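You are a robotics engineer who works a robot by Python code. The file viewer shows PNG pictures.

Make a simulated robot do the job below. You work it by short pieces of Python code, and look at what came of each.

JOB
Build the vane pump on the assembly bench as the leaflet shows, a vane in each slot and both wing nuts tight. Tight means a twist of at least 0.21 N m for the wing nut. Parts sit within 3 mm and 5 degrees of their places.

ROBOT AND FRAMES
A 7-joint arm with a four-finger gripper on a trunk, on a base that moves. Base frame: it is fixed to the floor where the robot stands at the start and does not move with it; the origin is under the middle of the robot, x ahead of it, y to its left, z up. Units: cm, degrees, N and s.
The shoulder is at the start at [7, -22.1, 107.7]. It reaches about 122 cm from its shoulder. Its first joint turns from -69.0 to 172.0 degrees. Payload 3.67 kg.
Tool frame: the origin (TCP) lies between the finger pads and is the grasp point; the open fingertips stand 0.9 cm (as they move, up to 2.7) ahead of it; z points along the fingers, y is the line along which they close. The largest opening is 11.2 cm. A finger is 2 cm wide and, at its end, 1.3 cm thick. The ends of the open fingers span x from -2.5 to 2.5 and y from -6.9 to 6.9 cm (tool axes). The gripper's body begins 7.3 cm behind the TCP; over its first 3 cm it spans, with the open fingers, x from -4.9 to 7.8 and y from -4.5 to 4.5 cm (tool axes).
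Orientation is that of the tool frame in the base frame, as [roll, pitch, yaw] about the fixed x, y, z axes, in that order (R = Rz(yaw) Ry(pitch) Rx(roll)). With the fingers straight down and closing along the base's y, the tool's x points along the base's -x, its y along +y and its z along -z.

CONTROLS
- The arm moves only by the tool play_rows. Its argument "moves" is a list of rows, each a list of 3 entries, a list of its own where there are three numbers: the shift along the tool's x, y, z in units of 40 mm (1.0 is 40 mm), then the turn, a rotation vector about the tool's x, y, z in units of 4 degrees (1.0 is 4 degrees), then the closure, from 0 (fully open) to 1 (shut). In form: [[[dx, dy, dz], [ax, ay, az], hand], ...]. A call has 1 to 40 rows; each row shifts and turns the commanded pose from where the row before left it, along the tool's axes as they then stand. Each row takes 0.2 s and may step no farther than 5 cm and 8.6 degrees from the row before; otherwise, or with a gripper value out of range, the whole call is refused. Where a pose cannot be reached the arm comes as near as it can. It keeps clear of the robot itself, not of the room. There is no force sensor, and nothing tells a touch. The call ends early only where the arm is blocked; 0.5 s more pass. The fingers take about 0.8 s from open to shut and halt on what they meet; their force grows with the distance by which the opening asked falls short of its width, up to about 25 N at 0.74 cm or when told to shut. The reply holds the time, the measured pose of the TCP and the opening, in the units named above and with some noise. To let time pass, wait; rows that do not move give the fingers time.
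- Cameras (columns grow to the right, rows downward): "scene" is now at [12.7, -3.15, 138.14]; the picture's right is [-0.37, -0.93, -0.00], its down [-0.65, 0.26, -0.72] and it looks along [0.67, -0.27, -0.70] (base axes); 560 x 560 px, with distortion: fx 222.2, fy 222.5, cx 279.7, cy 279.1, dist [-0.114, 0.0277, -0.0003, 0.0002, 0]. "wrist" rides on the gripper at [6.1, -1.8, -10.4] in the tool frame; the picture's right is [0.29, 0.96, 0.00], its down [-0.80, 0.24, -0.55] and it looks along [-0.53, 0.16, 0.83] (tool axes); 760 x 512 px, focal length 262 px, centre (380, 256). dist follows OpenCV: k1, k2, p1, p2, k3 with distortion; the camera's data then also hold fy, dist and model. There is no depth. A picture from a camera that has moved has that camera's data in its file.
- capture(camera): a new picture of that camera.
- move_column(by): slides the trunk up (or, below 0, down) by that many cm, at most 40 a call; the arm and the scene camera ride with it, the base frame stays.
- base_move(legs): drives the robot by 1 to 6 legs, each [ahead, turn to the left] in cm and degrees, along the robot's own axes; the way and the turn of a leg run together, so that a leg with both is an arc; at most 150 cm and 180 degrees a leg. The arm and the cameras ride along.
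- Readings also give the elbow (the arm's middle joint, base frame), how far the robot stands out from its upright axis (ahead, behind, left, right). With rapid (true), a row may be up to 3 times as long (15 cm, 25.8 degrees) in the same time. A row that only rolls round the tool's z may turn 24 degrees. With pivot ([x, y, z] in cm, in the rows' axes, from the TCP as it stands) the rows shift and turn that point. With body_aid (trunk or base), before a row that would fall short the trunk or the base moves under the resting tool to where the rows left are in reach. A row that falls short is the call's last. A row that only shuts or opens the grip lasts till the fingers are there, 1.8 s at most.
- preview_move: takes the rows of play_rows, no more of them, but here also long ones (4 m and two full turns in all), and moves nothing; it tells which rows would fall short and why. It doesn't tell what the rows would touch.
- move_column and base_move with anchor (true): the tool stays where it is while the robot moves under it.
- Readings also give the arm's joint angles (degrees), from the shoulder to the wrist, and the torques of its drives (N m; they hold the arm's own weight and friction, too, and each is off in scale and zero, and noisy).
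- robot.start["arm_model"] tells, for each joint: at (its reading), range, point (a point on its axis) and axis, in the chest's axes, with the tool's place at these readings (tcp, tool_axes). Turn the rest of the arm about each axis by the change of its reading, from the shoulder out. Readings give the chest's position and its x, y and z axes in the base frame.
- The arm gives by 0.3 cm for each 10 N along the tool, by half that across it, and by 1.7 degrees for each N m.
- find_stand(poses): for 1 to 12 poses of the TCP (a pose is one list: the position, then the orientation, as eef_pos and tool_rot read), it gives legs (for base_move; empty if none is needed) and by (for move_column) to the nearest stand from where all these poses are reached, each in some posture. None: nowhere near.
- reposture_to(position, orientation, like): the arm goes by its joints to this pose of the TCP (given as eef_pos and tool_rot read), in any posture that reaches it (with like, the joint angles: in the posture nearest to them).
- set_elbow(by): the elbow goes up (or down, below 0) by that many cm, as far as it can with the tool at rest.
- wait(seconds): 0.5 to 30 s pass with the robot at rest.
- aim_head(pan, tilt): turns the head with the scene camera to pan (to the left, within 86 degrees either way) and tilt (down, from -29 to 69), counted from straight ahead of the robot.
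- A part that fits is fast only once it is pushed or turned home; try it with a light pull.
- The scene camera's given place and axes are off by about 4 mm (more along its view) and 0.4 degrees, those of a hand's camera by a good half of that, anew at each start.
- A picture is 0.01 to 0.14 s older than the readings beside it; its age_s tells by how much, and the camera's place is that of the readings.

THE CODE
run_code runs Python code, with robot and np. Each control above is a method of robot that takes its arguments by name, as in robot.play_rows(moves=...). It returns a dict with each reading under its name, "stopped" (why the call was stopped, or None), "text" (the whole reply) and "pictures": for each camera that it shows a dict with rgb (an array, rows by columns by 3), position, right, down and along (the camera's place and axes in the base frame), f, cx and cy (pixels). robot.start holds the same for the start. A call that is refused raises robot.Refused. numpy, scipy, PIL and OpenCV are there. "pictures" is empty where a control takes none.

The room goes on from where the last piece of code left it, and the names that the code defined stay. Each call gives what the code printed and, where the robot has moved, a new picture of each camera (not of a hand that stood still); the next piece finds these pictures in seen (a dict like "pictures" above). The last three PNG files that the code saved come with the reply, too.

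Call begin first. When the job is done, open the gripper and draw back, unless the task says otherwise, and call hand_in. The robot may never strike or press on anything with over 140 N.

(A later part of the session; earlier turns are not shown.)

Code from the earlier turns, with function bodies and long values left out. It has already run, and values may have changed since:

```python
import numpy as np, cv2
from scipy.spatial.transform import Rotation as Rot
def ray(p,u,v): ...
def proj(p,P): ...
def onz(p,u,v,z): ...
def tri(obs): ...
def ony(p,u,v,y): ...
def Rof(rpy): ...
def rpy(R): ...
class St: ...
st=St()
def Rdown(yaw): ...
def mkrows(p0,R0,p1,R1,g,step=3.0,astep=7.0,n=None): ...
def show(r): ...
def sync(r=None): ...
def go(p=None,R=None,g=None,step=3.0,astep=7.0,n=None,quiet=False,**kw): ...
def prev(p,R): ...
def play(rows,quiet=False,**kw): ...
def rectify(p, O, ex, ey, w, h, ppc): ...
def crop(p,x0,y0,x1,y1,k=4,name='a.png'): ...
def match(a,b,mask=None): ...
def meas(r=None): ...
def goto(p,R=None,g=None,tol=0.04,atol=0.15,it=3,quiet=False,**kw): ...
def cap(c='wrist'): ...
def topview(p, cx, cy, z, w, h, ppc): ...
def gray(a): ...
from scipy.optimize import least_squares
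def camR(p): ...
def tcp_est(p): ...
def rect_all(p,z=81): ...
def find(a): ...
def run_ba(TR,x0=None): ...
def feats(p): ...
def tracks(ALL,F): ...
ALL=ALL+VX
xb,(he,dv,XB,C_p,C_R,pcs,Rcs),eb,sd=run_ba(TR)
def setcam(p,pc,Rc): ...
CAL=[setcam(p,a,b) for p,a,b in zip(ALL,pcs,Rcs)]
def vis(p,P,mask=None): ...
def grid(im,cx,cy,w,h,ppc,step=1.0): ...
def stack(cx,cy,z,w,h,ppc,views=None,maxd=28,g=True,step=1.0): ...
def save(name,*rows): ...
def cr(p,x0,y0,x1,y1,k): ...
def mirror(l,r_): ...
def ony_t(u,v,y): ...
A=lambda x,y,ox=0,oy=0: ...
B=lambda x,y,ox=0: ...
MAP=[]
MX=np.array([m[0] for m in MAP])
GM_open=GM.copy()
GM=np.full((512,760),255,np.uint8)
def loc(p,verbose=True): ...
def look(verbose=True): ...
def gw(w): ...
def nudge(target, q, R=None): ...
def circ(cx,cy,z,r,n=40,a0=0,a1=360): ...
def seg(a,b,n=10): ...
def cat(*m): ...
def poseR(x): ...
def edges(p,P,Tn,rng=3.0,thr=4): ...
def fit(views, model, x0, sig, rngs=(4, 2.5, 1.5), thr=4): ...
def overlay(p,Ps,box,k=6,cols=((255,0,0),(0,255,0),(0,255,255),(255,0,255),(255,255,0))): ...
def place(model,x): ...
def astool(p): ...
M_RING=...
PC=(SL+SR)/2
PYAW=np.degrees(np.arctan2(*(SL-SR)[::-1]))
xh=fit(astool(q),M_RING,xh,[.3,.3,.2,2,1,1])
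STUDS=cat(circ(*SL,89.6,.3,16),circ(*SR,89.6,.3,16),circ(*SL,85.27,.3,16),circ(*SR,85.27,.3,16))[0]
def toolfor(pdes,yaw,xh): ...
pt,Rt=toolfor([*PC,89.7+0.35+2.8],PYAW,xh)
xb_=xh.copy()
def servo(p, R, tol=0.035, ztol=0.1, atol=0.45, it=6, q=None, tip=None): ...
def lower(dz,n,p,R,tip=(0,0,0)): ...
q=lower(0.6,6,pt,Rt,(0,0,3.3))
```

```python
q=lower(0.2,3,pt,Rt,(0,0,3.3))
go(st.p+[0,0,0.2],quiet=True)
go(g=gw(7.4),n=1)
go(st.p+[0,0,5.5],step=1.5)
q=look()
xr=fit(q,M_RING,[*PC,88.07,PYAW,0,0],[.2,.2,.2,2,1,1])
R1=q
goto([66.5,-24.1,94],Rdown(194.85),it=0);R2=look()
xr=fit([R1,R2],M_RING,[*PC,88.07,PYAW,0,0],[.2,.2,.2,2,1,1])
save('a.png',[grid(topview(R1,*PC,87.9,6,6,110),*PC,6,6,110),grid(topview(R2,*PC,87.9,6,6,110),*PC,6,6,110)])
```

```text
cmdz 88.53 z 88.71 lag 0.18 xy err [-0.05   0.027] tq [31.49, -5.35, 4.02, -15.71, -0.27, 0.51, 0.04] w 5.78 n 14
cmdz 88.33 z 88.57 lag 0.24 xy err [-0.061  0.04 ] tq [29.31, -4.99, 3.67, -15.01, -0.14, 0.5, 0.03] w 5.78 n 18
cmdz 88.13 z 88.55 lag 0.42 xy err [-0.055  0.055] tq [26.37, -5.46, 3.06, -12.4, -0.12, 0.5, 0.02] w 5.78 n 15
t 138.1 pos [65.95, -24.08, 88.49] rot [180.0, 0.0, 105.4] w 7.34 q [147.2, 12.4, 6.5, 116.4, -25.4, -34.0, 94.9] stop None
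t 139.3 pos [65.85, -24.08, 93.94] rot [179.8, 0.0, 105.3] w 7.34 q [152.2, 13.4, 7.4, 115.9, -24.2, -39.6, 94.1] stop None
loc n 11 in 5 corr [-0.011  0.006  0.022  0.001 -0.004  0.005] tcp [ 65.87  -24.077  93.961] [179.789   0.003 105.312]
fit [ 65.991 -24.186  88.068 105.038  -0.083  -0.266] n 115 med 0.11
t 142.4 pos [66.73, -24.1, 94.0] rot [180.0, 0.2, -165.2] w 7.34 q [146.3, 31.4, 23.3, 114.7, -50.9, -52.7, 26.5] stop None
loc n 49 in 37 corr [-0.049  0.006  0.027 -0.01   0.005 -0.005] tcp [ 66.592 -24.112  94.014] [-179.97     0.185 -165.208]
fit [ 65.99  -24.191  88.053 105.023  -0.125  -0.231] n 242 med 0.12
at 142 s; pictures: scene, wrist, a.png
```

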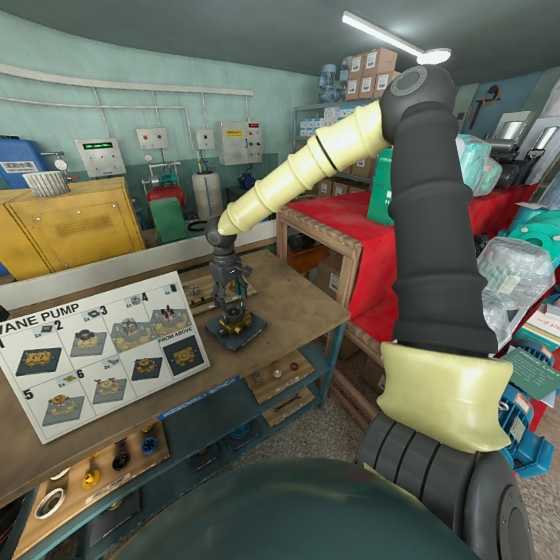

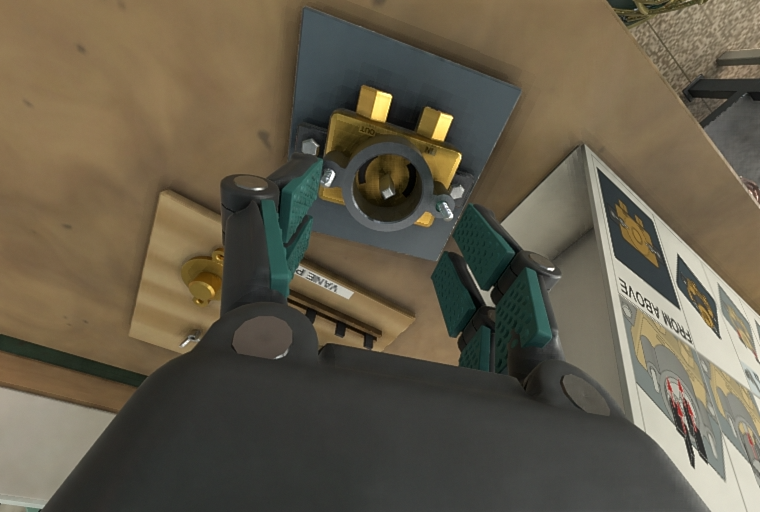

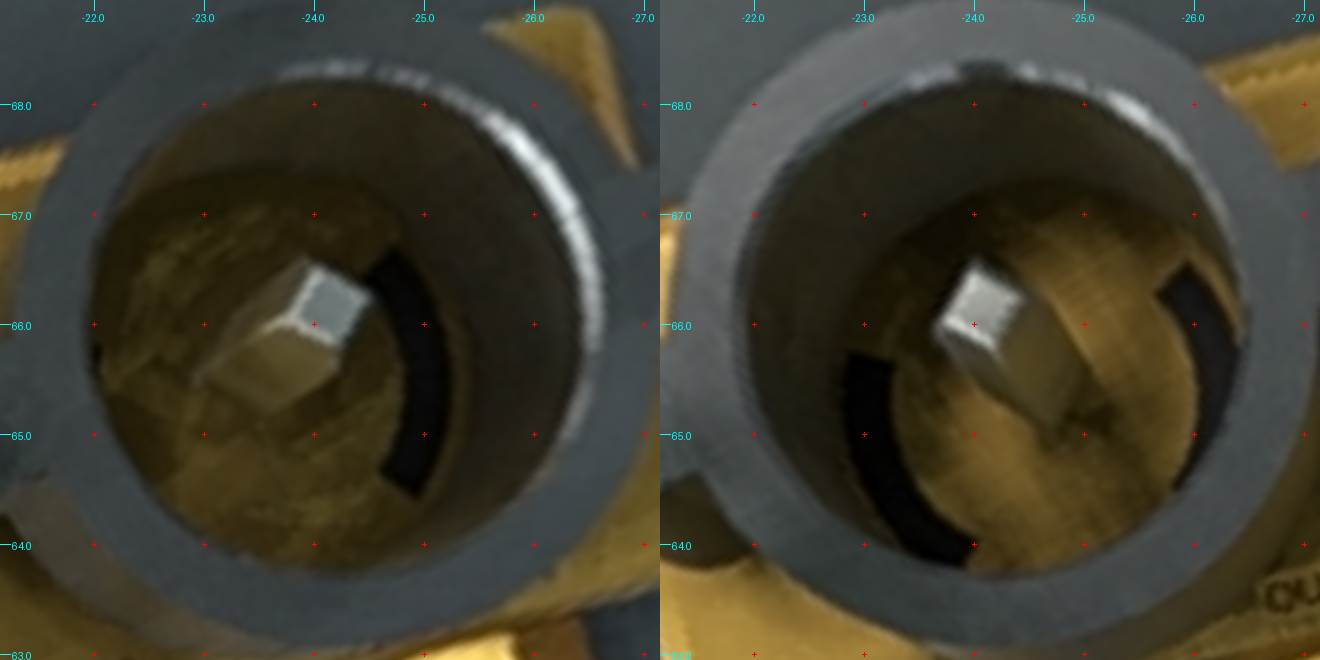

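```python
def rect(a,b,z=0,n=10,m=0.0): return cat(seg([a,-b+m,z],[a,b-m,z],n),seg([-a,-b+m,z],[-a,b-m,z],n),seg([-a+m,b,z],[a-m,b,z],n),seg([-a+m,-b,z],[a-m,-b,z],n))
PV=[p for p in CAL if np.linalg.norm(p['position']-[66,-24,88])<20 and vis(p,np.array([[66.1,-24,88]]),GM_open)[0]]
print(len(PV))
save('a.png',[stack(66.14,-24.08,z,2,2,230,views=PV+[R1,R2],step=0.5) for z in (87.85,87.95,88.05)])
GMb=GM;GM=GM_open
save('b.png',[np.clip(grid(np.mean([topview(p,66,-24,z,22,22,32) for p in CAL[:7]],0),66,-24,22,22,32,2)*1.3,0,255).astype(np.uint8) for z in (81.1,81.4)])
def rotor_model(R=2.0,hw=0.35):
    ms=[]
    for k in range(4):
        Rk=Rot.from_euler('z',90*k,degrees=True).as_matrix()
        for m in (circ(0,0,0,R,12,15,75),seg([0.95,hw,0],[1.85,hw,0],5),seg([0.95,-hw,0],[1.85,-hw,0],5)):
            ms.append((m[0]@Rk.T,m[1]@Rk.T))
    return cat(*ms)
RV=[p for p in CAL if np.linalg.norm(p['position']-[93,-17.8,84])<24 and vis(p,circ(92.9,-17.8,84,2.2)[0],GM_open).all()];print(len(RV))
for R_,hw in ((2.0,0.35),(2.02,0.37),(2.0,0.33)):
    xo=fit(RV,rotor_model(R_,hw),[92.9,-17.8,83.95,-20,0,0],[.3,.3,.3,5,.01,.01])
GM=GMb
```

```text
13
3
fit [ 92.843 -17.843  84.012 -21.592   0.     -0.   ] n 264 med 0.1
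fit [ 92.933 -17.813  83.839 -21.547  -0.     -0.   ] n 264 med 0.2
fit [ 92.834 -17.846  84.028 -21.574   0.     -0.   ] n 264 med 0.1
at 142 s; pictures: a.png, b.png
```

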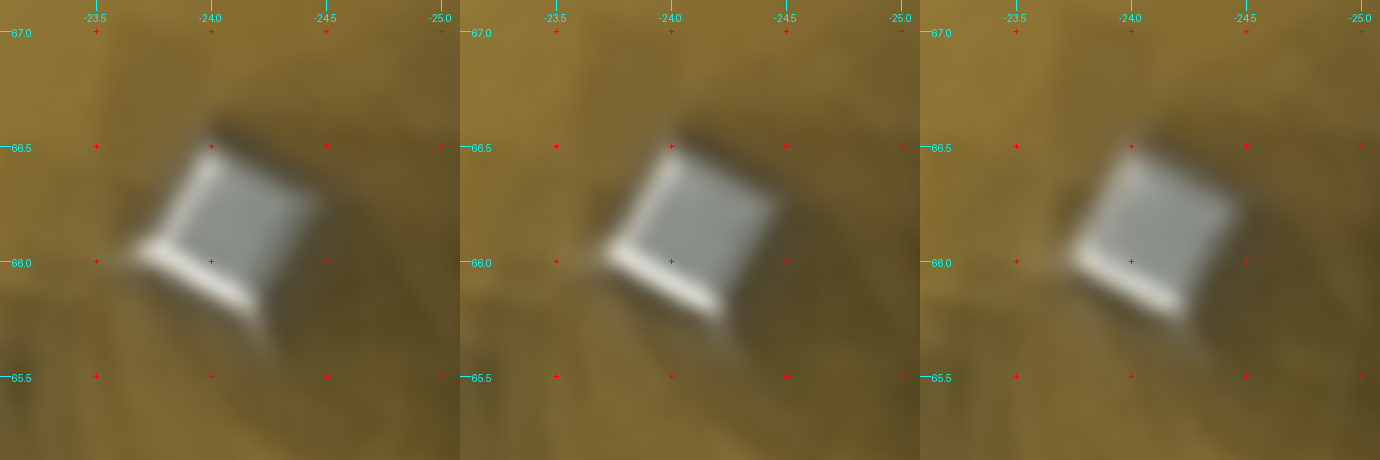

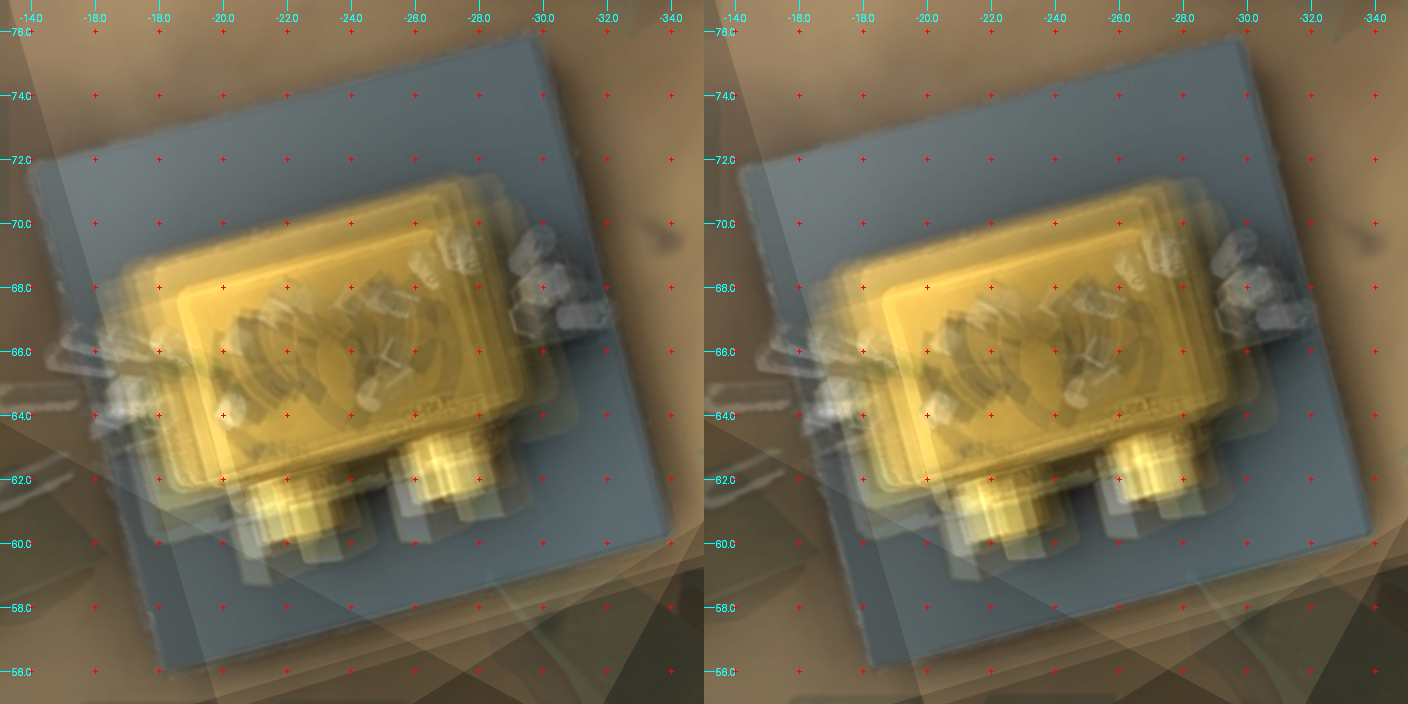

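```python
GM=GM_open
for a in (8.0,7.95):
    xp=fit(PV,rect(a,a,0,24,0.5),[*PC,81.4,PYAW-90,0,0],[.3,.3,.3,2,.01,.01])
xp=fit(PV,rect(8,8,0,24,0.5),[*PC,81.4,PYAW-90,0,0],[.3,.3,.3,2,.01,.01])
for a,b in ((3.1,4.7),(3.15,4.75)):
    xk=fit(PV,rect(a,b,0,14,0.6),[*PC,85.0,PYAW-90,0,0],[.3,.3,.3,2,.01,.01])
GM=GMb
def world(model,x): return place(model,x),model[1]@poseR(x).T
XRING=np.array([65.99,-24.19,88.055,105.02,0,0])
M_RING2=cat(circ(0,0,0,2.94,14,20,160),circ(0,0,0,2.94,14,200,340),circ(3.8,0,0,.84,10,-120,120),circ(-3.8,0,0,.84,10,60,300))
EW=cat(world(rect(8,8,0,24,0.5),xp),world(M_RING2,XRING))
def notgreen(p):
    im=p['rgb'].astype(int)
    m=((im[...,1]-im[...,0]>22)&(im[...,1]>=im[...,2]-2)).astype(np.uint8)
    m=cv2.morphologyEx(m,cv2.MORPH_OPEN,np.ones((3,3),np.uint8))
    return cv2.dilate(m,np.ones((9,9),np.uint8))==0
def loc(p,verbose=True):
    pt,Rt=tcp_est(p)
    q=setcam(p,pt+Rt@C_p,Rt@C_R)
    try: P,uv,d=feats(q)
    except Exception: uv=np.zeros((0,2))
    ok=np.where(vis(q,MX))[0];pu=proj(q,MX);m=[]
    if len(uv):
      for j in ok:
        c=np.where(np.linalg.norm(uv-pu[j],axis=1)<4)[0]
        if len(c):
            D=np.linalg.norm(d[c][:,None]-MAP[j][1][None],axis=2).min(1)
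            if D.min()<200: m.append((j,c[D.argmin()]))
    m=np.array(m,int).reshape(-1,2)
    x=np.zeros(6)
    def pose(x):
        R=Rot.from_rotvec(np.radians(x[3:])).as_matrix()@Rt;return pt+x[:3],R
    def cam(x):
        a,R=pose(x);return setcam(p,a+R@C_p,R@C_R)
    ng=notgreen(p)
    for rg,scs in ((3,(2,1)),(1.5,(.5,.35,.35))):
        c=cam(x);k=vis(c,EW[0])&(np.linalg.norm(EW[0]-c['position'],axis=1)<32)
        if k.sum():
            eu,en,eo=edges(c,EW[0][k],EW[1][k],rg,8)
            eo&=ng[np.clip(eu[:,1],0,511).astype(int),np.clip(eu[:,0],0,759).astype(int)]
            EP=EW[0][k][eo];eu=eu[eo];en=en[eo]
        else: EP=np.zeros((0,3));eu=en=np.zeros((0,2))
        def res(x):
            c=cam(x);return proj(c,MX[m[:,0]])-uv[m[:,1]],((proj(c,EP)-eu)*en).sum(1)
        for sc in scs:
            a,b=res(x)
            w=1/0.45/np.sqrt(1+(np.linalg.norm(a,axis=1)/sc)**2);w2=1/0.6/np.sqrt(1+(b/sc)**2)
            def f(x):
                a,b=res(x);return np.r_[(a*w[:,None]).ravel(),b*w2,x/np.array([.05,.05,.05,.05,.05,.05])]
            x=least_squares(f,x).x
    a,b=res(x)
    q=cam(x);q['tp'],q['tR']=pose(x);q['nin']=(int((np.linalg.norm(a,axis=1)<0.6).sum()),int((np.abs(b)<0.5).sum()))
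    if verbose: print('loc n',len(a),len(b),'in',q['nin'],'corr',x,'tcp',q['tp'],rpy(q['tR']))
    return q
for i in (0,2,4,5):
    q=loc(ALL[i]);print(q['position']-CAL[i]['position'])
q=loc(R1);q=loc(R2)
ROT=np.array([92.84,-17.84])
go([80,-24,95],Rdown(175),g=gw(5.4),quiet=True)
go([*ROT,89],Rdown(158.4))
q=look()
M_ROT=rotor_model(2.0,0.345)
xo=fit([q]+RV,M_ROT,[*ROT,84,-21.6,0,0],[.3,.3,.3,5,.01,.01])
save('a.png',[grid(topview(q,*ROT,84,6,6,140),*ROT,6,6,140)])
```

```text
fit [ 65.949 -24.139  81.877  15.003   0.005   0.004] n 1100 med 0.23
fit [ 65.922 -24.145  81.986  15.011   0.004   0.001] n 1109 med 0.34
fit [ 65.949 -24.139  81.877  15.003   0.005   0.004] n 1100 med 0.23
fit [ 65.946 -24.123  85.011  15.095  -0.002   0.002] n 680 med 0.43
fit [ 65.916 -24.131  84.912  15.117  -0.001  -0.   ] n 581 med 0.4
loc n 121 108 in (108, 88) corr [ 0.025 -0.02  -0.004 -0.03   0.002  0.019] tcp [ 68.448 -26.939  93.57 ] [-179.969    0.303  179.643]
[-0.009 -0.001 -0.003]
loc n 107 78 in (95, 58) corr [-0.021 -0.041 -0.076 -0.021  0.015 -0.004] tcp [ 68.548 -27.053  93.52 ] [-179.971   -0.171   89.896]
[-0.007 -0.001  0.005]
loc n 52 101 in (46, 72) corr [ 0.053 -0.025 -0.05  -0.004 -0.033 -0.033] tcp [ 68.672 -26.967  93.577] [-179.666    0.091  -89.716]
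[ 0.005  0.01  -0.01 ]
loc n 121 108 in (99, 90) corr [ 0.009 -0.014  0.06  -0.011 -0.015  0.033] tcp [ 68.19  -25.941  95.844] [-179.897    0.312 -179.846]
[ 0.009 -0.005  0.005]
loc n 12 110 in (5, 96) corr [ 0.084  0.003  0.025 -0.007  0.005 -0.003] tcp [ 65.846 -24.069  93.992] [179.752  -0.012 105.279]
loc n 51 119 in (37, 104) corr [-0.062  0.073 -0.002 -0.006  0.     0.001] tcp [ 66.598 -24.125  94.022] [ 179.959    0.177 -165.221]
t 145.5 pos [92.92, -17.78, 88.9] rot [-179.7, -0.2, 158.3] w 5.34 q [121.7, 13.1, 26.9, 69.6, -34.2, -61.4, 44.1] stop None
loc n 7 0 in (7, 0) corr [ 0.076  0.012  0.011  0.011 -0.01  -0.011] tcp [ 93.037 -17.796  88.921] [-179.723   -0.177  158.301]
fit [ 92.835 -17.847  84.025 -21.668  -0.      0.   ] n 350 med 0.11
at 145 s; pictures: scene, wrist, a.png
```

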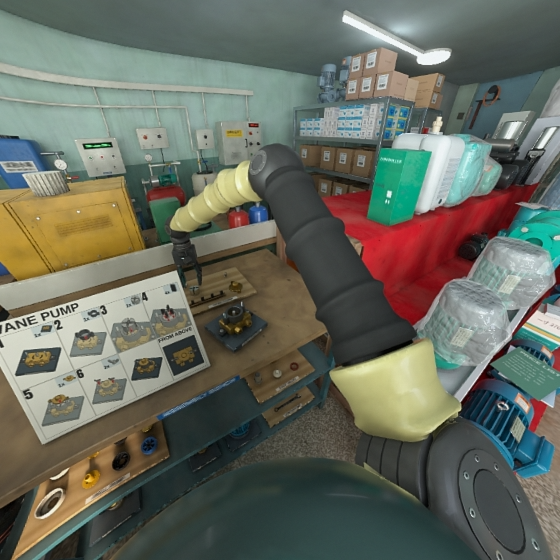

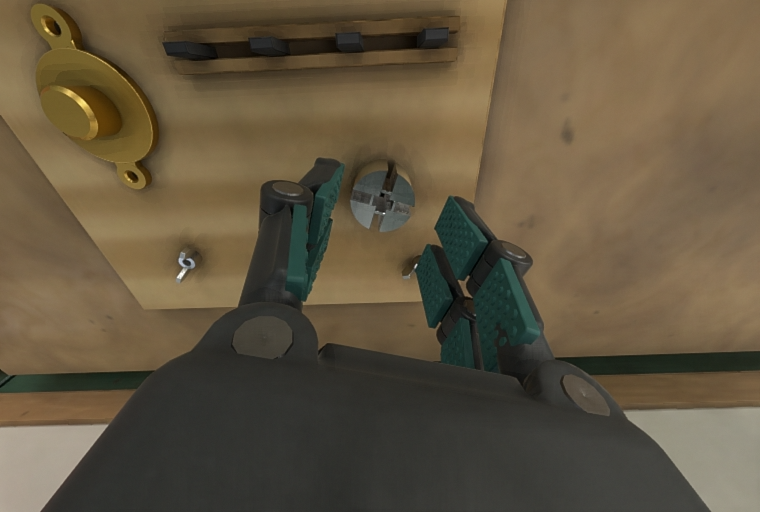

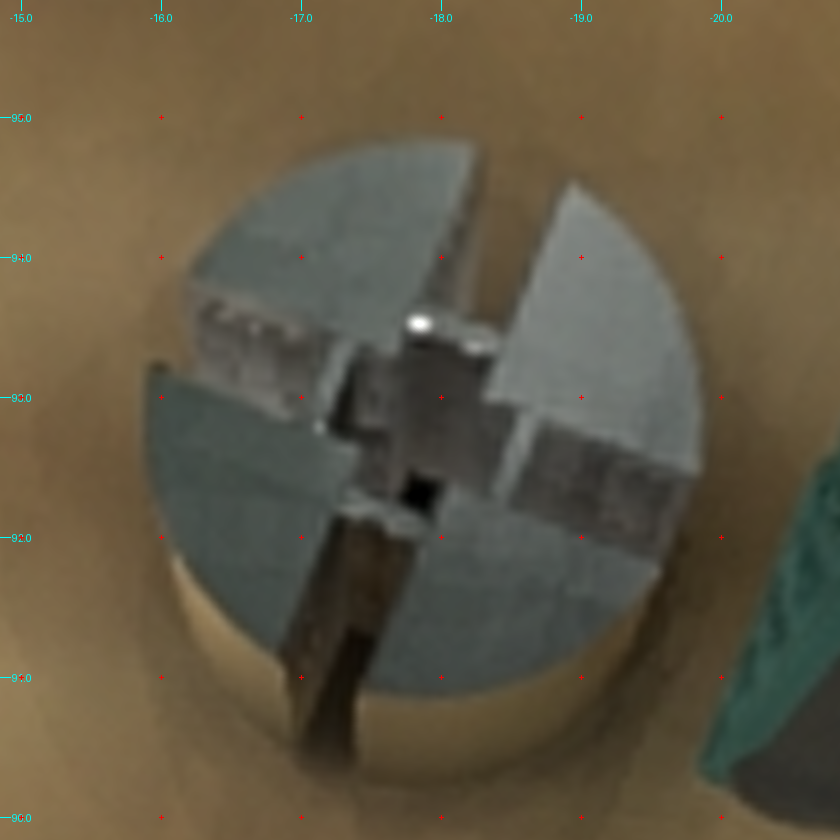

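```python
q=servo(np.array([92.835,-17.845,85.75]),Rdown(158.4),tol=0.06,q=q,it=3)
go(g=gw(3.7),n=1); go(g=1.0,n=2)
q=look()
xh=fit(astool(q),M_ROT,[0,0,1.75,0,0,0],[.3,.3,.2,3,1,1])
go(st.p+[0,0,2],step=1,quiet=True);go([st.p[0],st.p[1],95.5],quiet=True)
h0=cap()
xh=fit(astool(h0),M_ROT,xh,[.3,.3,.2,3,1,1])
xb_=xh.copy();xb_[2]+=2.72
save('a.png',[overlay(astool(h0),[place(M_ROT,xh),place(M_ROT,xb_)],(320,160,450,290),7)])
```

```text
err [-0.202 -0.049 -3.171] [ 0.192 -0.267  0.099] n (7, 0)
 err [0.017 0.258 0.098] [ 0.165 -0.087 -0.002] n (6, 0)
 err [ 0.097 -0.062 -0.092] [ 0.215 -0.075  0.086] n (6, 0)
 err [ 0.08  -0.038 -0.065] [ 0.201 -0.073  0.018] n (8, 0)
t 148.0 pos [92.78, -17.85, 85.77] rot [-179.8, 0.0, 158.4] w 3.86 q [119.9, 13.3, 26.7, 70.5, -35.3, -58.8, 44.8] stop None
t 148.8 pos [92.81, -17.88, 85.78] rot [-179.8, -0.1, 158.4] w 3.86 q [119.9, 13.3, 26.7, 70.5, -35.3, -58.9, 44.7] stop None
loc n 7 0 in (4, 0) corr [-0.025  0.053  0.005 -0.001  0.002 -0.013] tcp [ 92.806 -17.865  85.77 ] [-179.811   -0.081  158.39 ]
fit [-0.074 -0.02   1.815  0.422  0.1    0.104] n 86 med 0.13
fit [-0.07  -0.016  1.816  0.339  0.13   0.301] n 86 med 0.21
at 151 s; pictures: scene, wrist, a.png
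```

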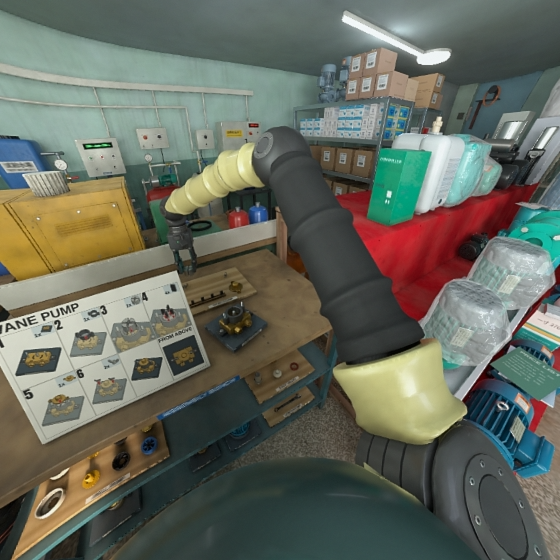

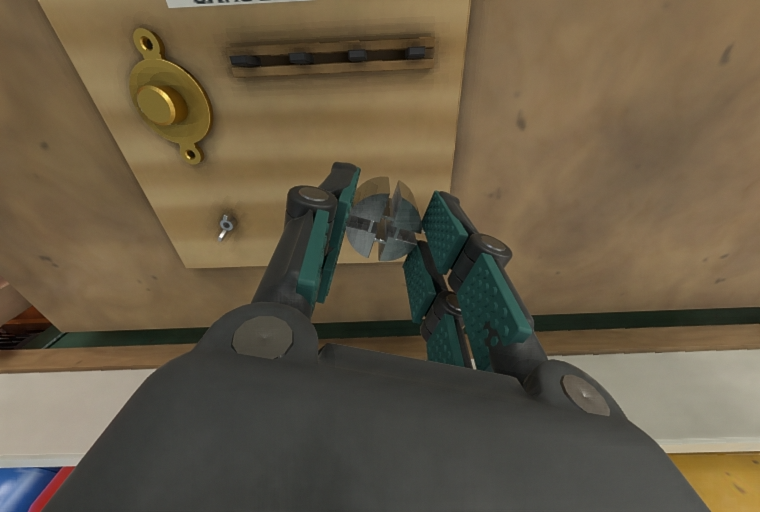

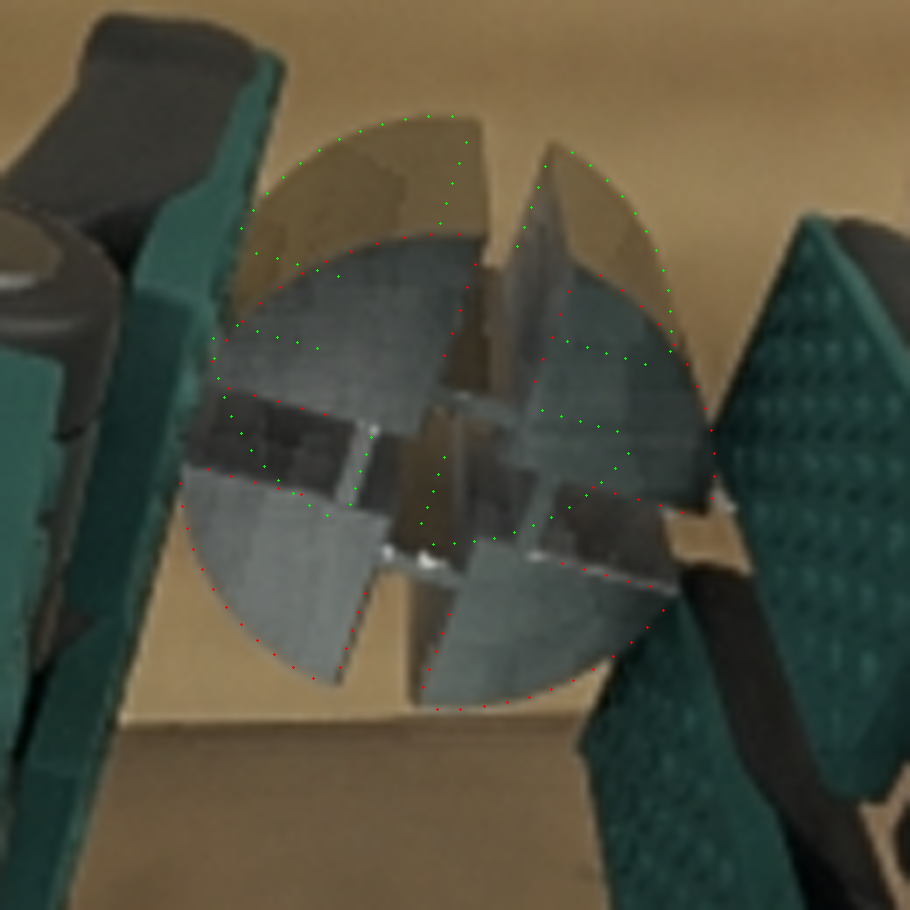

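```python
SH=np.array([66.14,-24.095]);PYAW=104.95
xh[4:]=0
go([78,-24,96],Rdown(135),quiet=True)
pt,Rt=toolfor([*SH,88.05+0.35+2.72],PYAW,xh)
go(pt+[0,0,2.5],Rt)
q=look()
q=servo(pt,Rt,q=q,tip=(0,0,4.5),tol=0.03)
xh2=fit(astool(q),M_ROT,xh,[.3,.3,.2,3,1,1])
def inw(q,model,x): return place(model,x)@q['tR'].T+q['tp']
save('a.png',[overlay(q,[inw(q,M_ROT,xh),inw(q,M_ROT,xb_),EW[0],circ(65.99,-24.19,88.055,2.27,60)[0]],(300,110,470,290),6)])
print(st.last['joint torques'])
```

```text
t 154.0 pos [66.3, -24.14, 95.44] rot [-179.8, 0.1, 105.2] w 3.86 q [152.9, 14.1, 8.3, 114.7, -24.8, -42.3, 94.8] stop None
loc n 24 85 in (17, 70) corr [-0.029  0.017  0.022  0.014 -0.006 -0.006] tcp [ 66.32  -24.068  95.468] [-179.787    0.081  105.208]
 err [-0.168  0.055 -2.532] [ 0.134 -0.184  0.081] n (17, 70)
 err [0.011 0.055 0.196] [ 0.158 -0.212  0.013] n (18, 81)
 err [0.123 0.005 0.008] [ 0.187 -0.235  0.067] n (17, 78)
 err [-0.006 -0.045 -0.073] [ 0.174 -0.178  0.014] n (17, 73)
 err [-0.032  0.018 -0.052] [ 0.178 -0.191  0.016] n (15, 81)
 err [-0.035  0.019 -0.048] [ 0.174 -0.192  0.018] n (16, 81)
 err [-0.055 -0.09   0.055] [ 0.181 -0.254  0.026] n (15, 79)
fit [-0.075 -0.017  1.828  0.256  0.123 -0.331] n 84 med 0.16
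[29.52, -5.77, 4.67, -15.17, 0.07, -0.19, 0.02]
at 157 s; pictures: scene, wrist, a.png
```

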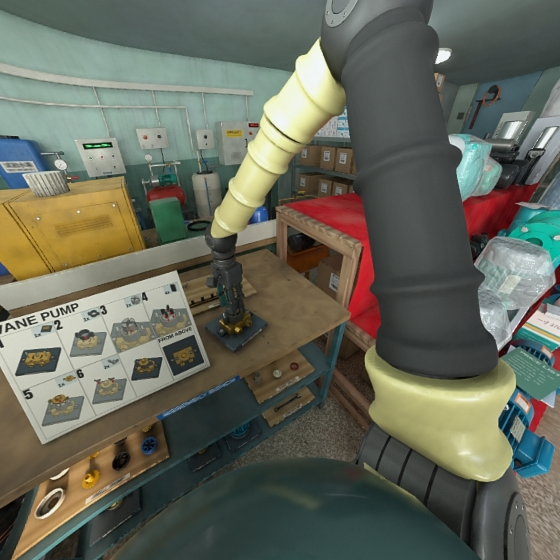

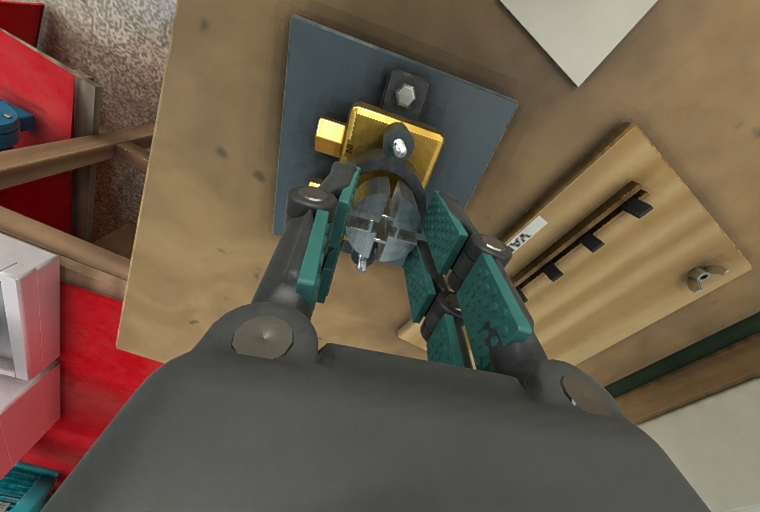

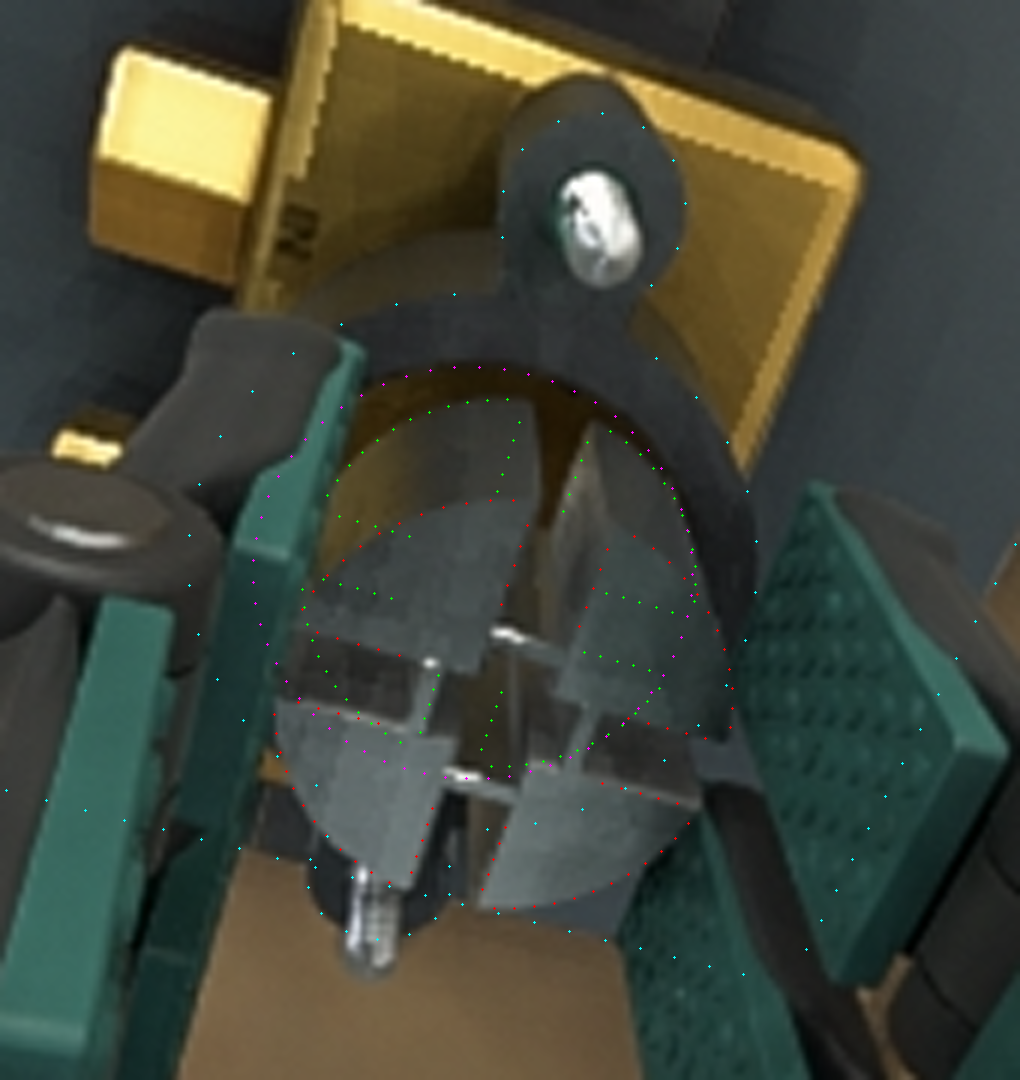

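```python
def loopto(p,R=None,up=1.0,side=(0.5,0.5)):
    R=st.R.copy() if R is None else R;p=np.array(p,float)
    a=p+[side[0],side[1],up];b=p+[0,0,up];c=p+[0,0,up*0.4]
    rows=mkrows(st.p,st.R,a,R,st.g,step=1.5)+mkrows(a,R,a,R,st.g)+mkrows(a,R,b,R,st.g)+mkrows(b,R,b,R,st.g)+mkrows(b,R,c,R,st.g)+mkrows(c,R,p,R,st.g)
    return play(rows,quiet=True)
def servo2(p,R,tol=0.03,ztol=0.1,atol=0.5,it=5,tip=None,up=1.0,side=(0.5,0.5),first=True):
    tip=np.zeros(3) if tip is None else np.array(tip,float)
    if first: loopto(st.p,up=up,side=side)
    for i in range(it+1):
        q=look(False)
        d=(p+R@tip)-(q['tp']+q['tR']@tip);a=np.degrees(Rot.from_matrix(R@q['tR'].T).as_rotvec())
        print(' err',d,a,'n',q['nin'])
        if i==it or (np.hypot(*d[:2])<tol and abs(d[2])<ztol and np.abs(a).max()<atol): break
        gain=1.0 if np.linalg.norm(d)>0.12 else 0.8
        a=np.where(np.abs(a)>atol*0.8,a*(0.7 if np.abs(a).max()<1 else 1),0)
        Rn=Rot.from_rotvec(np.radians(a)).as_matrix()@st.R
        loopto(st.p+gain*d+(st.R-Rn)@tip,Rn,up=up,side=side)
    return q
q=servo2(pt,Rt,tip=(0,0,4.5),tol=0.025)
```

```text
err [-0.032 -0.08   0.005] [ 0.164 -0.193  0.021] n (19, 80)
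 err [-0.093 -0.007  0.07 ] [ 0.188 -0.259  0.01 ] n (16, 84)
 err [ 0.083 -0.033  0.054] [ 0.186 -0.194  0.009] n (13, 80)
 err [-0.008  0.051  0.037] [ 0.143 -0.19   0.007] n (15, 81)
 err [ 0.063  0.041 -0.149] [ 0.164 -0.269  0.015] n (17, 82)
 err [-0.144 -0.126  0.074] [ 0.172 -0.245  0.007] n (14, 76)
at 166 s; pictures: scene, wrist
```

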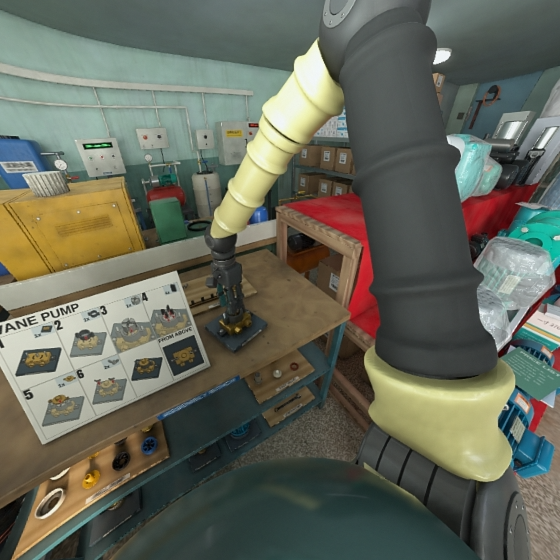

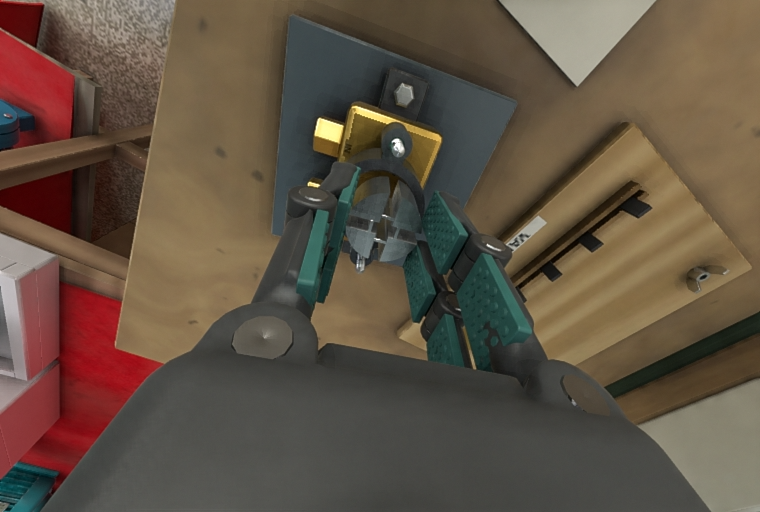

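```python
tip=np.array([0,0,4.5])
def err(q,p,R,tip): return (p+R@tip)-(q['tp']+q['tR']@np.array(tip,float))
q=look(False);go(st.p+err(q,pt,Rt,tip),quiet=True)
pc0=st.p.copy()
print('loops')
for i in range(5):
    r=loopto(pc0);q=look(False);print(err(q,pt,Rt,tip),r['joint angles'],r['t'])
print('still')
for i in range(3):
    r=go(n=2,quiet=True);q=look(False);print(err(q,pt,Rt,tip),r['joint angles'],r['t'])
print('tiny')
for i in range(8):
    r=go(st.p+[0.02,0,0],quiet=True);q=look(False);print(st.p-pc0,err(q,pt,Rt,tip),r['joint angles'],r['t'])
```

```text
loops
[ 0.025  0.033 -0.031] [151.0, 13.7, 7.9, 115.5, -25.6, -39.6, 95.4] 168.6
[ 0.186  0.015 -0.06 ] [151.2, 13.5, 7.7, 115.7, -25.2, -39.3, 95.1] 170.2
[ 0.165 -0.023  0.033] [151.0, 13.6, 7.8, 115.8, -25.6, -39.3, 95.4] 171.7
[ 0.048  0.02  -0.008] [150.9, 13.5, 7.7, 115.5, -25.1, -39.3, 95.0] 173.2
[ 0.022  0.103 -0.072] [151.0, 13.8, 7.8, 115.5, -25.6, -39.6, 95.4] 174.9
still
[ 0.082  0.083 -0.057] [151.0, 13.8, 7.8, 115.6, -25.6, -39.5, 95.4] 175.4
[ 0.077  0.083 -0.057] [151.0, 13.8, 7.8, 115.6, -25.6, -39.5, 95.4] 175.9
[ 0.078  0.082 -0.059] [151.0, 13.8, 7.8, 115.6, -25.6, -39.5, 95.4] 176.4
tiny
[ 0.02  0.   -0.  ] [ 0.081  0.082 -0.057] [151.0, 13.8, 7.8, 115.6, -25.6, -39.5, 95.4] 176.7
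[ 0.04  0.   -0.  ] [ 0.079  0.083 -0.06 ] [151.0, 13.8, 7.8, 115.6, -25.6, -39.5, 95.4] 177.0
[ 0.06  0.   -0.  ] [-0.019  0.06  -0.072] [151.0, 13.8, 7.8, 115.4, -25.6, -39.6, 95.3] 177.7
[ 0.08  0.   -0.  ] [-0.044 -0.036  0.04 ] [150.8, 13.6, 7.9, 115.4, -25.6, -39.5, 95.4] 178.3
[ 0.1  0.  -0. ] [-0.031 -0.022  0.024] [150.9, 13.7, 7.9, 115.4, -25.6, -39.5, 95.4] 178.6
[ 0.12  0.   -0.  ] [-0.049  0.009  0.03 ] [150.8, 13.7, 7.9, 115.4, -25.6, -39.5, 95.4] 178.9
[ 0.14  0.   -0.  ] [-0.059  0.017  0.036] [150.8, 13.7, 7.9, 115.4, -25.6, -39.5, 95.3] 179.2
[ 0.16  0.   -0.  ] [-0.084  0.058  0.03 ] [150.8, 13.7, 7.8, 115.4, -25.6, -39.5, 95.3] 179.5
at 180 s; pictures: scene, wrist
```

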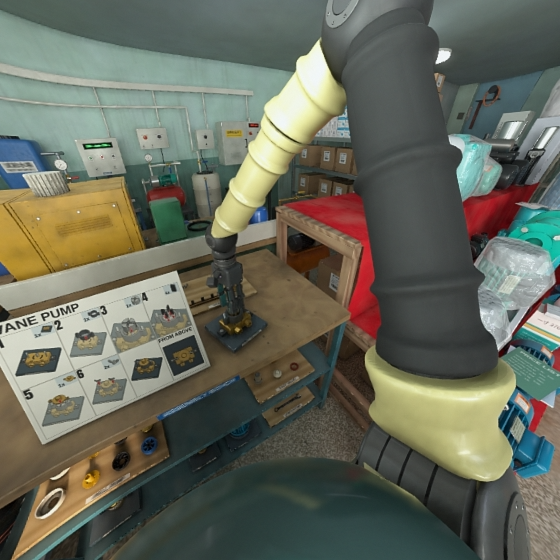

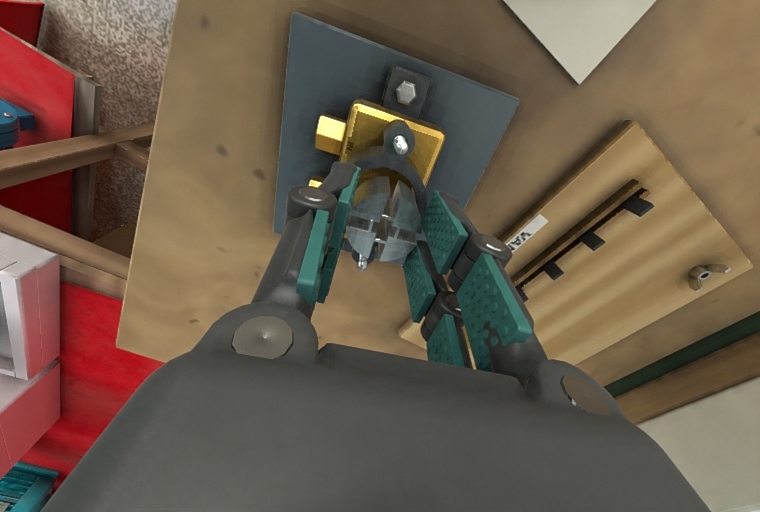

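```python
def descend(p,R,tip,zend,dz=0.15,gain=0.5,maxlag=0.3,nmax=40,q=None,corr=True):
    q=look(False) if q is None else q
    lag0=q['tp'][2]-st.p[2]
    for i in range(nmax):
        if q['tp'][2]<=zend+0.04: break
        e=err(q,p,R,tip)*gain*corr
        r=go(st.p+[e[0],e[1],-min(dz,max(0.08,q['tp'][2]-zend))],quiet=True);q=look(False)
        lag=q['tp'][2]-st.p[2]-lag0
        print('z %.2f lag %.2f'%(q['tp'][2],lag),'xy',err(q,p,R,tip)[:2],'tq',r['joint torques'],'w',r['width'])
        if lag>maxlag: print('LAG');break
    return q
def settle(p,R,tip,tol=0.04,it=10,gain=0.45):
    for i in range(it):
        q=look(False);e=err(q,p,R,tip);print(' e',e)
        if np.hypot(*e[:2])<tol and abs(e[2])<0.15: break
        go(st.p+e*(gain if np.linalg.norm(e)<0.25 else 0.9),quiet=True,step=1.5)
    return q
q=settle(pt,Rt,tip)
q=descend(pt,Rt,tip,pt[2]-0.95,q=q)
xh2=fit(astool(q),M_ROT,xh,[.3,.3,.2,3,1,1])
```

```text
e [-0.082  0.058  0.029]
 e [-0.179  0.039  0.   ]
 e [-0.043 -0.047 -0.007]
 e [-0.022  0.092 -0.018]
 e [-0.014  0.011 -0.038]
z 92.80 lag -0.02 xy [ 0.073 -0.035] tq [29.02, -6.43, 4.66, -15.03, 0.05, -0.03, 0.04] w 3.86
z 92.67 lag -0.01 xy [-0.025 -0.06 ] tq [29.12, -6.06, 4.94, -15.45, 0.05, -0.03, 0.07] w 3.86
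z 92.46 lag -0.06 xy [-0.059 -0.033] tq [29.52, -6.3, 4.51, -14.71, 0.01, -0.06, 0.05] w 3.86
z 92.39 lag 0.01 xy [ 0.03  -0.044] tq [29.08, -5.05, 4.48, -15.58, 0.03, -0.19, 0.02] w 3.86
z 92.26 lag 0.04 xy [-0.033  0.04 ] tq [29.24, -5.37, 4.5, -15.28, 0.0, 0.0, 0.01] w 3.86
z 92.05 lag -0.03 xy [0.027 0.022] tq [29.72, -6.0, 4.42, -14.98, -0.02, -0.02, 0.07] w 3.86
z 91.99 lag -0.00 xy [0.017 0.036] tq [29.1, -6.27, 4.49, -15.21, -0.01, -0.14, 0.07] w 3.86
fit [-0.056 -0.019  1.794  0.356  0.164  0.004] n 85 med 0.2
at 185 s; pictures: scene, wrist
```

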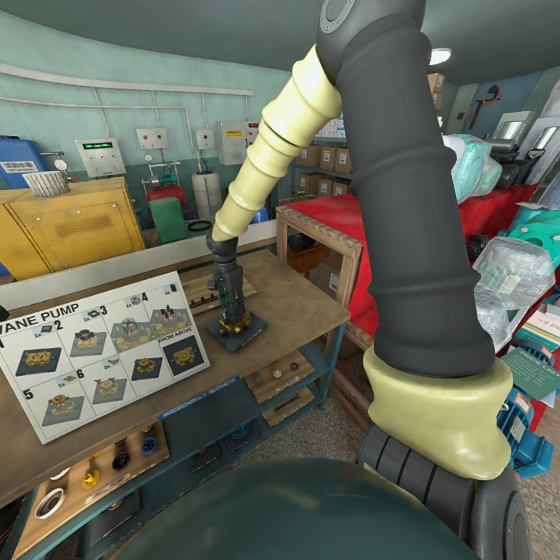

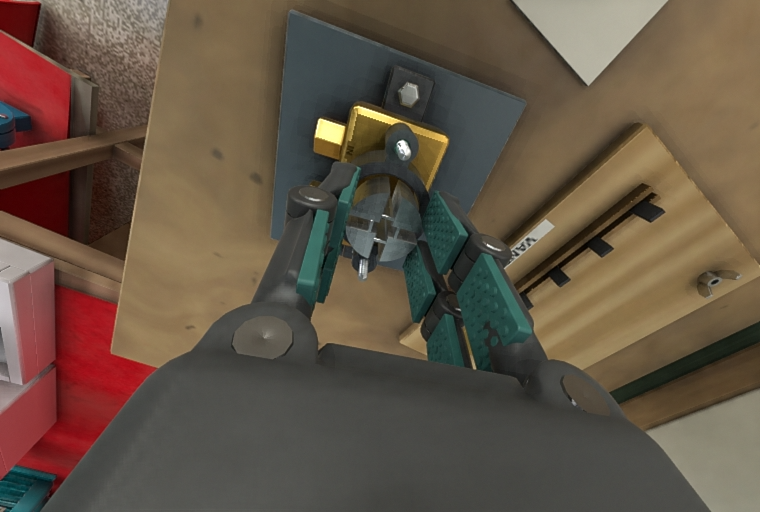

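```python
q=descend(pt,Rt,tip,90.85,dz=0.25,gain=0.3,q=q)
xh2=fit(astool(q),M_ROT,xh,[.3,.3,.2,3,1,1])
if q['tp'][2]<91:
    go(g=gw(4.8),n=1);go(n=2)
    go(st.p+[0,0,3.0],step=1.5)
    q=look();R3=q
    xo=fit(q,M_ROT,[*SH,88.0,PYAW,0,0],[.2,.2,.5,3,1,1])
    save('a.png',[overlay(q,[place(M_ROT,xo)],(320,130,450,260),7)])
```

```text
z 91.78 lag 0.04 xy [-0.02   0.068] tq [29.44, -5.21, 4.48, -14.91, -0.07, 0.0, 0.01] w 3.86
z 91.58 lag 0.09 xy [0.029 0.028] tq [29.29, -6.1, 4.32, -14.95, 0.01, -0.34, 0.07] w 3.86
z 91.34 lag 0.10 xy [-0.021  0.06 ] tq [29.57, -5.08, 4.35, -14.61, 0.02, -0.22, -0.01] w 3.86
z 91.10 lag 0.11 xy [-0.02   0.063] tq [29.37, -4.91, 4.49, -14.99, 0.12, -0.24, 0.04] w 3.86
z 90.90 lag 0.15 xy [0.028 0.032] tq [29.26, -5.59, 4.34, -14.75, 0.11, -0.29, 0.02] w 3.86
z 90.79 lag 0.13 xy [0.005 0.046] tq [29.37, -6.02, 4.24, -14.58, -0.11, -0.21, 0.03] w 3.86
fit [-0.045 -0.022  1.775  0.395  0.288 -0.289] n 87 med 0.18
t 188.9 pos [66.0, -24.01, 90.67] rot [-179.8, 0.0, 105.3] w 4.79 q [149.1, 13.1, 7.3, 115.8, -25.6, -37.0, 95.3] stop None
t 189.4 pos [66.0, -24.0, 90.66] rot [-179.8, 0.0, 105.3] w 4.79 q [149.1, 13.1, 7.3, 115.8, -25.6, -37.1, 95.3] stop None
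t 190.3 pos [66.03, -24.0, 93.71] rot [-179.8, 0.0, 105.3] w 4.79 q [151.6, 13.7, 7.9, 115.4, -25.1, -40.2, 95.0] stop None
loc n 20 96 in (17, 81) corr [ 0.023  0.02   0.038  0.004 -0.011 -0.007] tcp [ 66.143 -23.971  93.72 ] [-179.813    0.021  105.286]
fit [ 66.153 -24.131  87.991 105.175   0.555   0.088] n 88 med 0.11
at 190 s; pictures: scene, wrist, a.png
```

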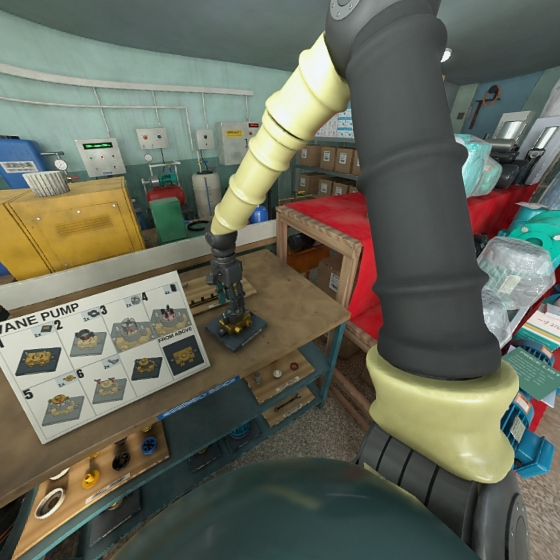

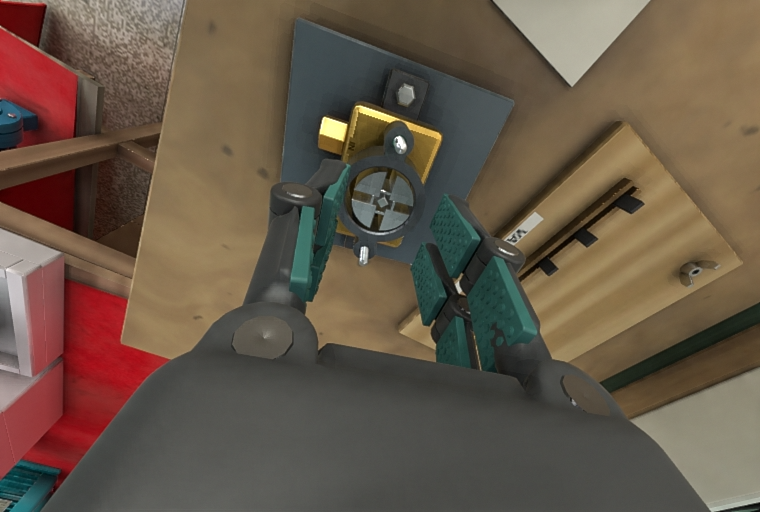

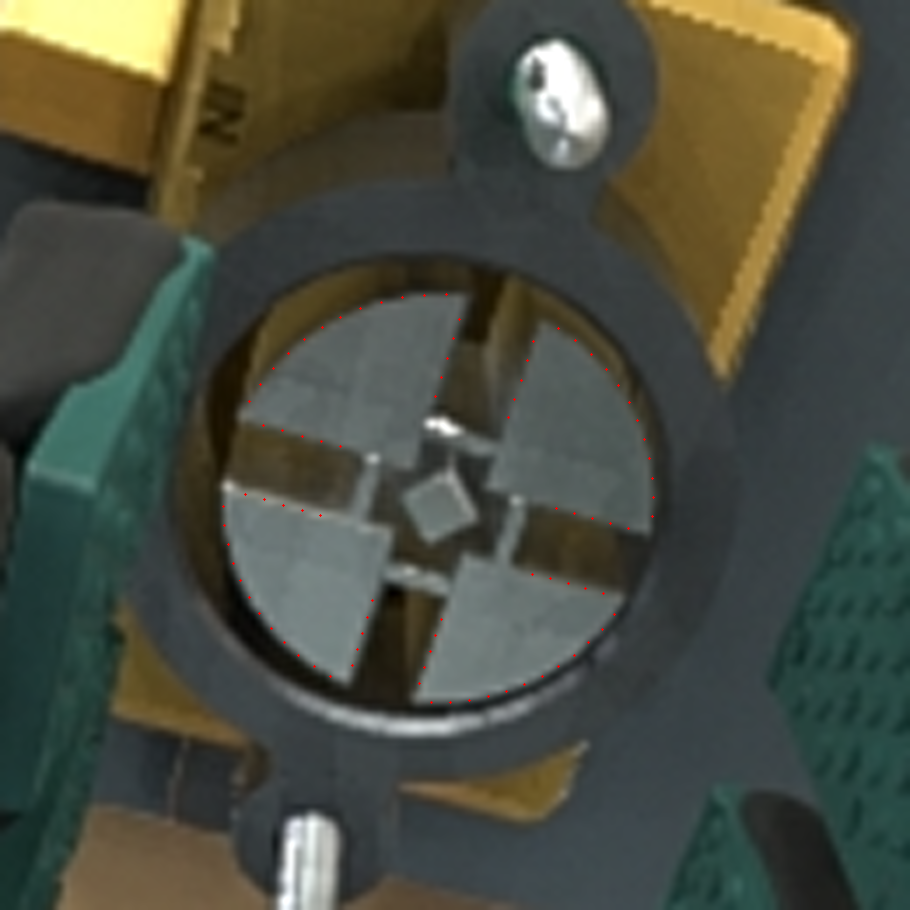

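```python
go([66.8,-24,93],Rdown(195),quiet=True,g=gw(6));R4=look()
go([65,-24,93],Rdown(195),quiet=True);R5=look()
xo=fit([R3,R4,R5],M_ROT,[*SH,88.0,PYAW,0,0],[.2,.2,.5,3,1,1])
xr=fit([R3,R4,R5],M_RING,XRING,[.2,.2,.5,3,1,1])
def topv2(p,c,z,yaw,w,h,ppc):
    ex=np.array([np.cos(np.radians(yaw)),np.sin(np.radians(yaw)),0]);ey=np.array([-ex[1],ex[0],0])
    return rectify(p,np.array([*c,z])+h/2*ex+w/2*ey,-ey,-ex,w,h,ppc)
save('a.png',[grid(topv2(p,xo[:2],xo[2],15.1,5.2,5.2,140),0,0,5.2,5.2,140,0.5) for p in (R3,R4)])
GM=GM_open
VN=[]
for c in [(84.47,-26.77),(84.66,-22.77),(84.85,-18.77),(85.05,-14.77)]:
    vv=[p for p in CAL if np.linalg.norm(p['position']-[*c,84])<23 and vis(p,np.array([[*c,84]]))[0]]
    VN.append(fit(vv,rect(0.55,0.25,0,5,0.05),[*c,83.93,87.3,0,0],[.2,.2,.2,3,.01,.01],rngs=(2,1.5),thr=3))
GM=GMb
save('b.png',[stack(*v[:2],83.95,2,1.4,180,maxd=23,step=0.25)*2.5 if False else np.clip(stack(*v[:2],83.95,2,1.4,180,maxd=23,step=0.25)*2.,0,255).astype(np.uint8) for v in VN])
```

```text
loc n 42 102 in (34, 82) corr [-0.028  0.085  0.031  0.02  -0.016 -0.057] tcp [ 66.994 -24.178  93.014] [-179.793   -0.058 -164.88 ]
loc n 36 106 in (29, 97) corr [-0.017  0.017  0.024  0.002 -0.072  0.018] tcp [ 65.275 -23.941  93.072] [-179.786    0.073 -165.084]
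fit [ 66.148 -24.121  88.02  105.371   0.583  -0.145] n 263 med 0.18
fit [ 65.99  -24.184  88.067 105.028   0.001  -0.086] n 340 med 0.14
fit [ 84.475 -26.758  83.964  86.419   0.      0.   ] n 217 med 0.43
fit [ 84.668 -22.742  83.946  86.873   0.      0.   ] n 211 med 0.53
fit [ 84.854 -18.715  83.873  86.798  -0.      0.   ] n 102 med 0.39
fit [ 85.051 -14.73   83.887  87.53   -0.      0.   ] n 49 med 0.3
at 194 s; pictures: scene, wrist, a.png, b.png
```

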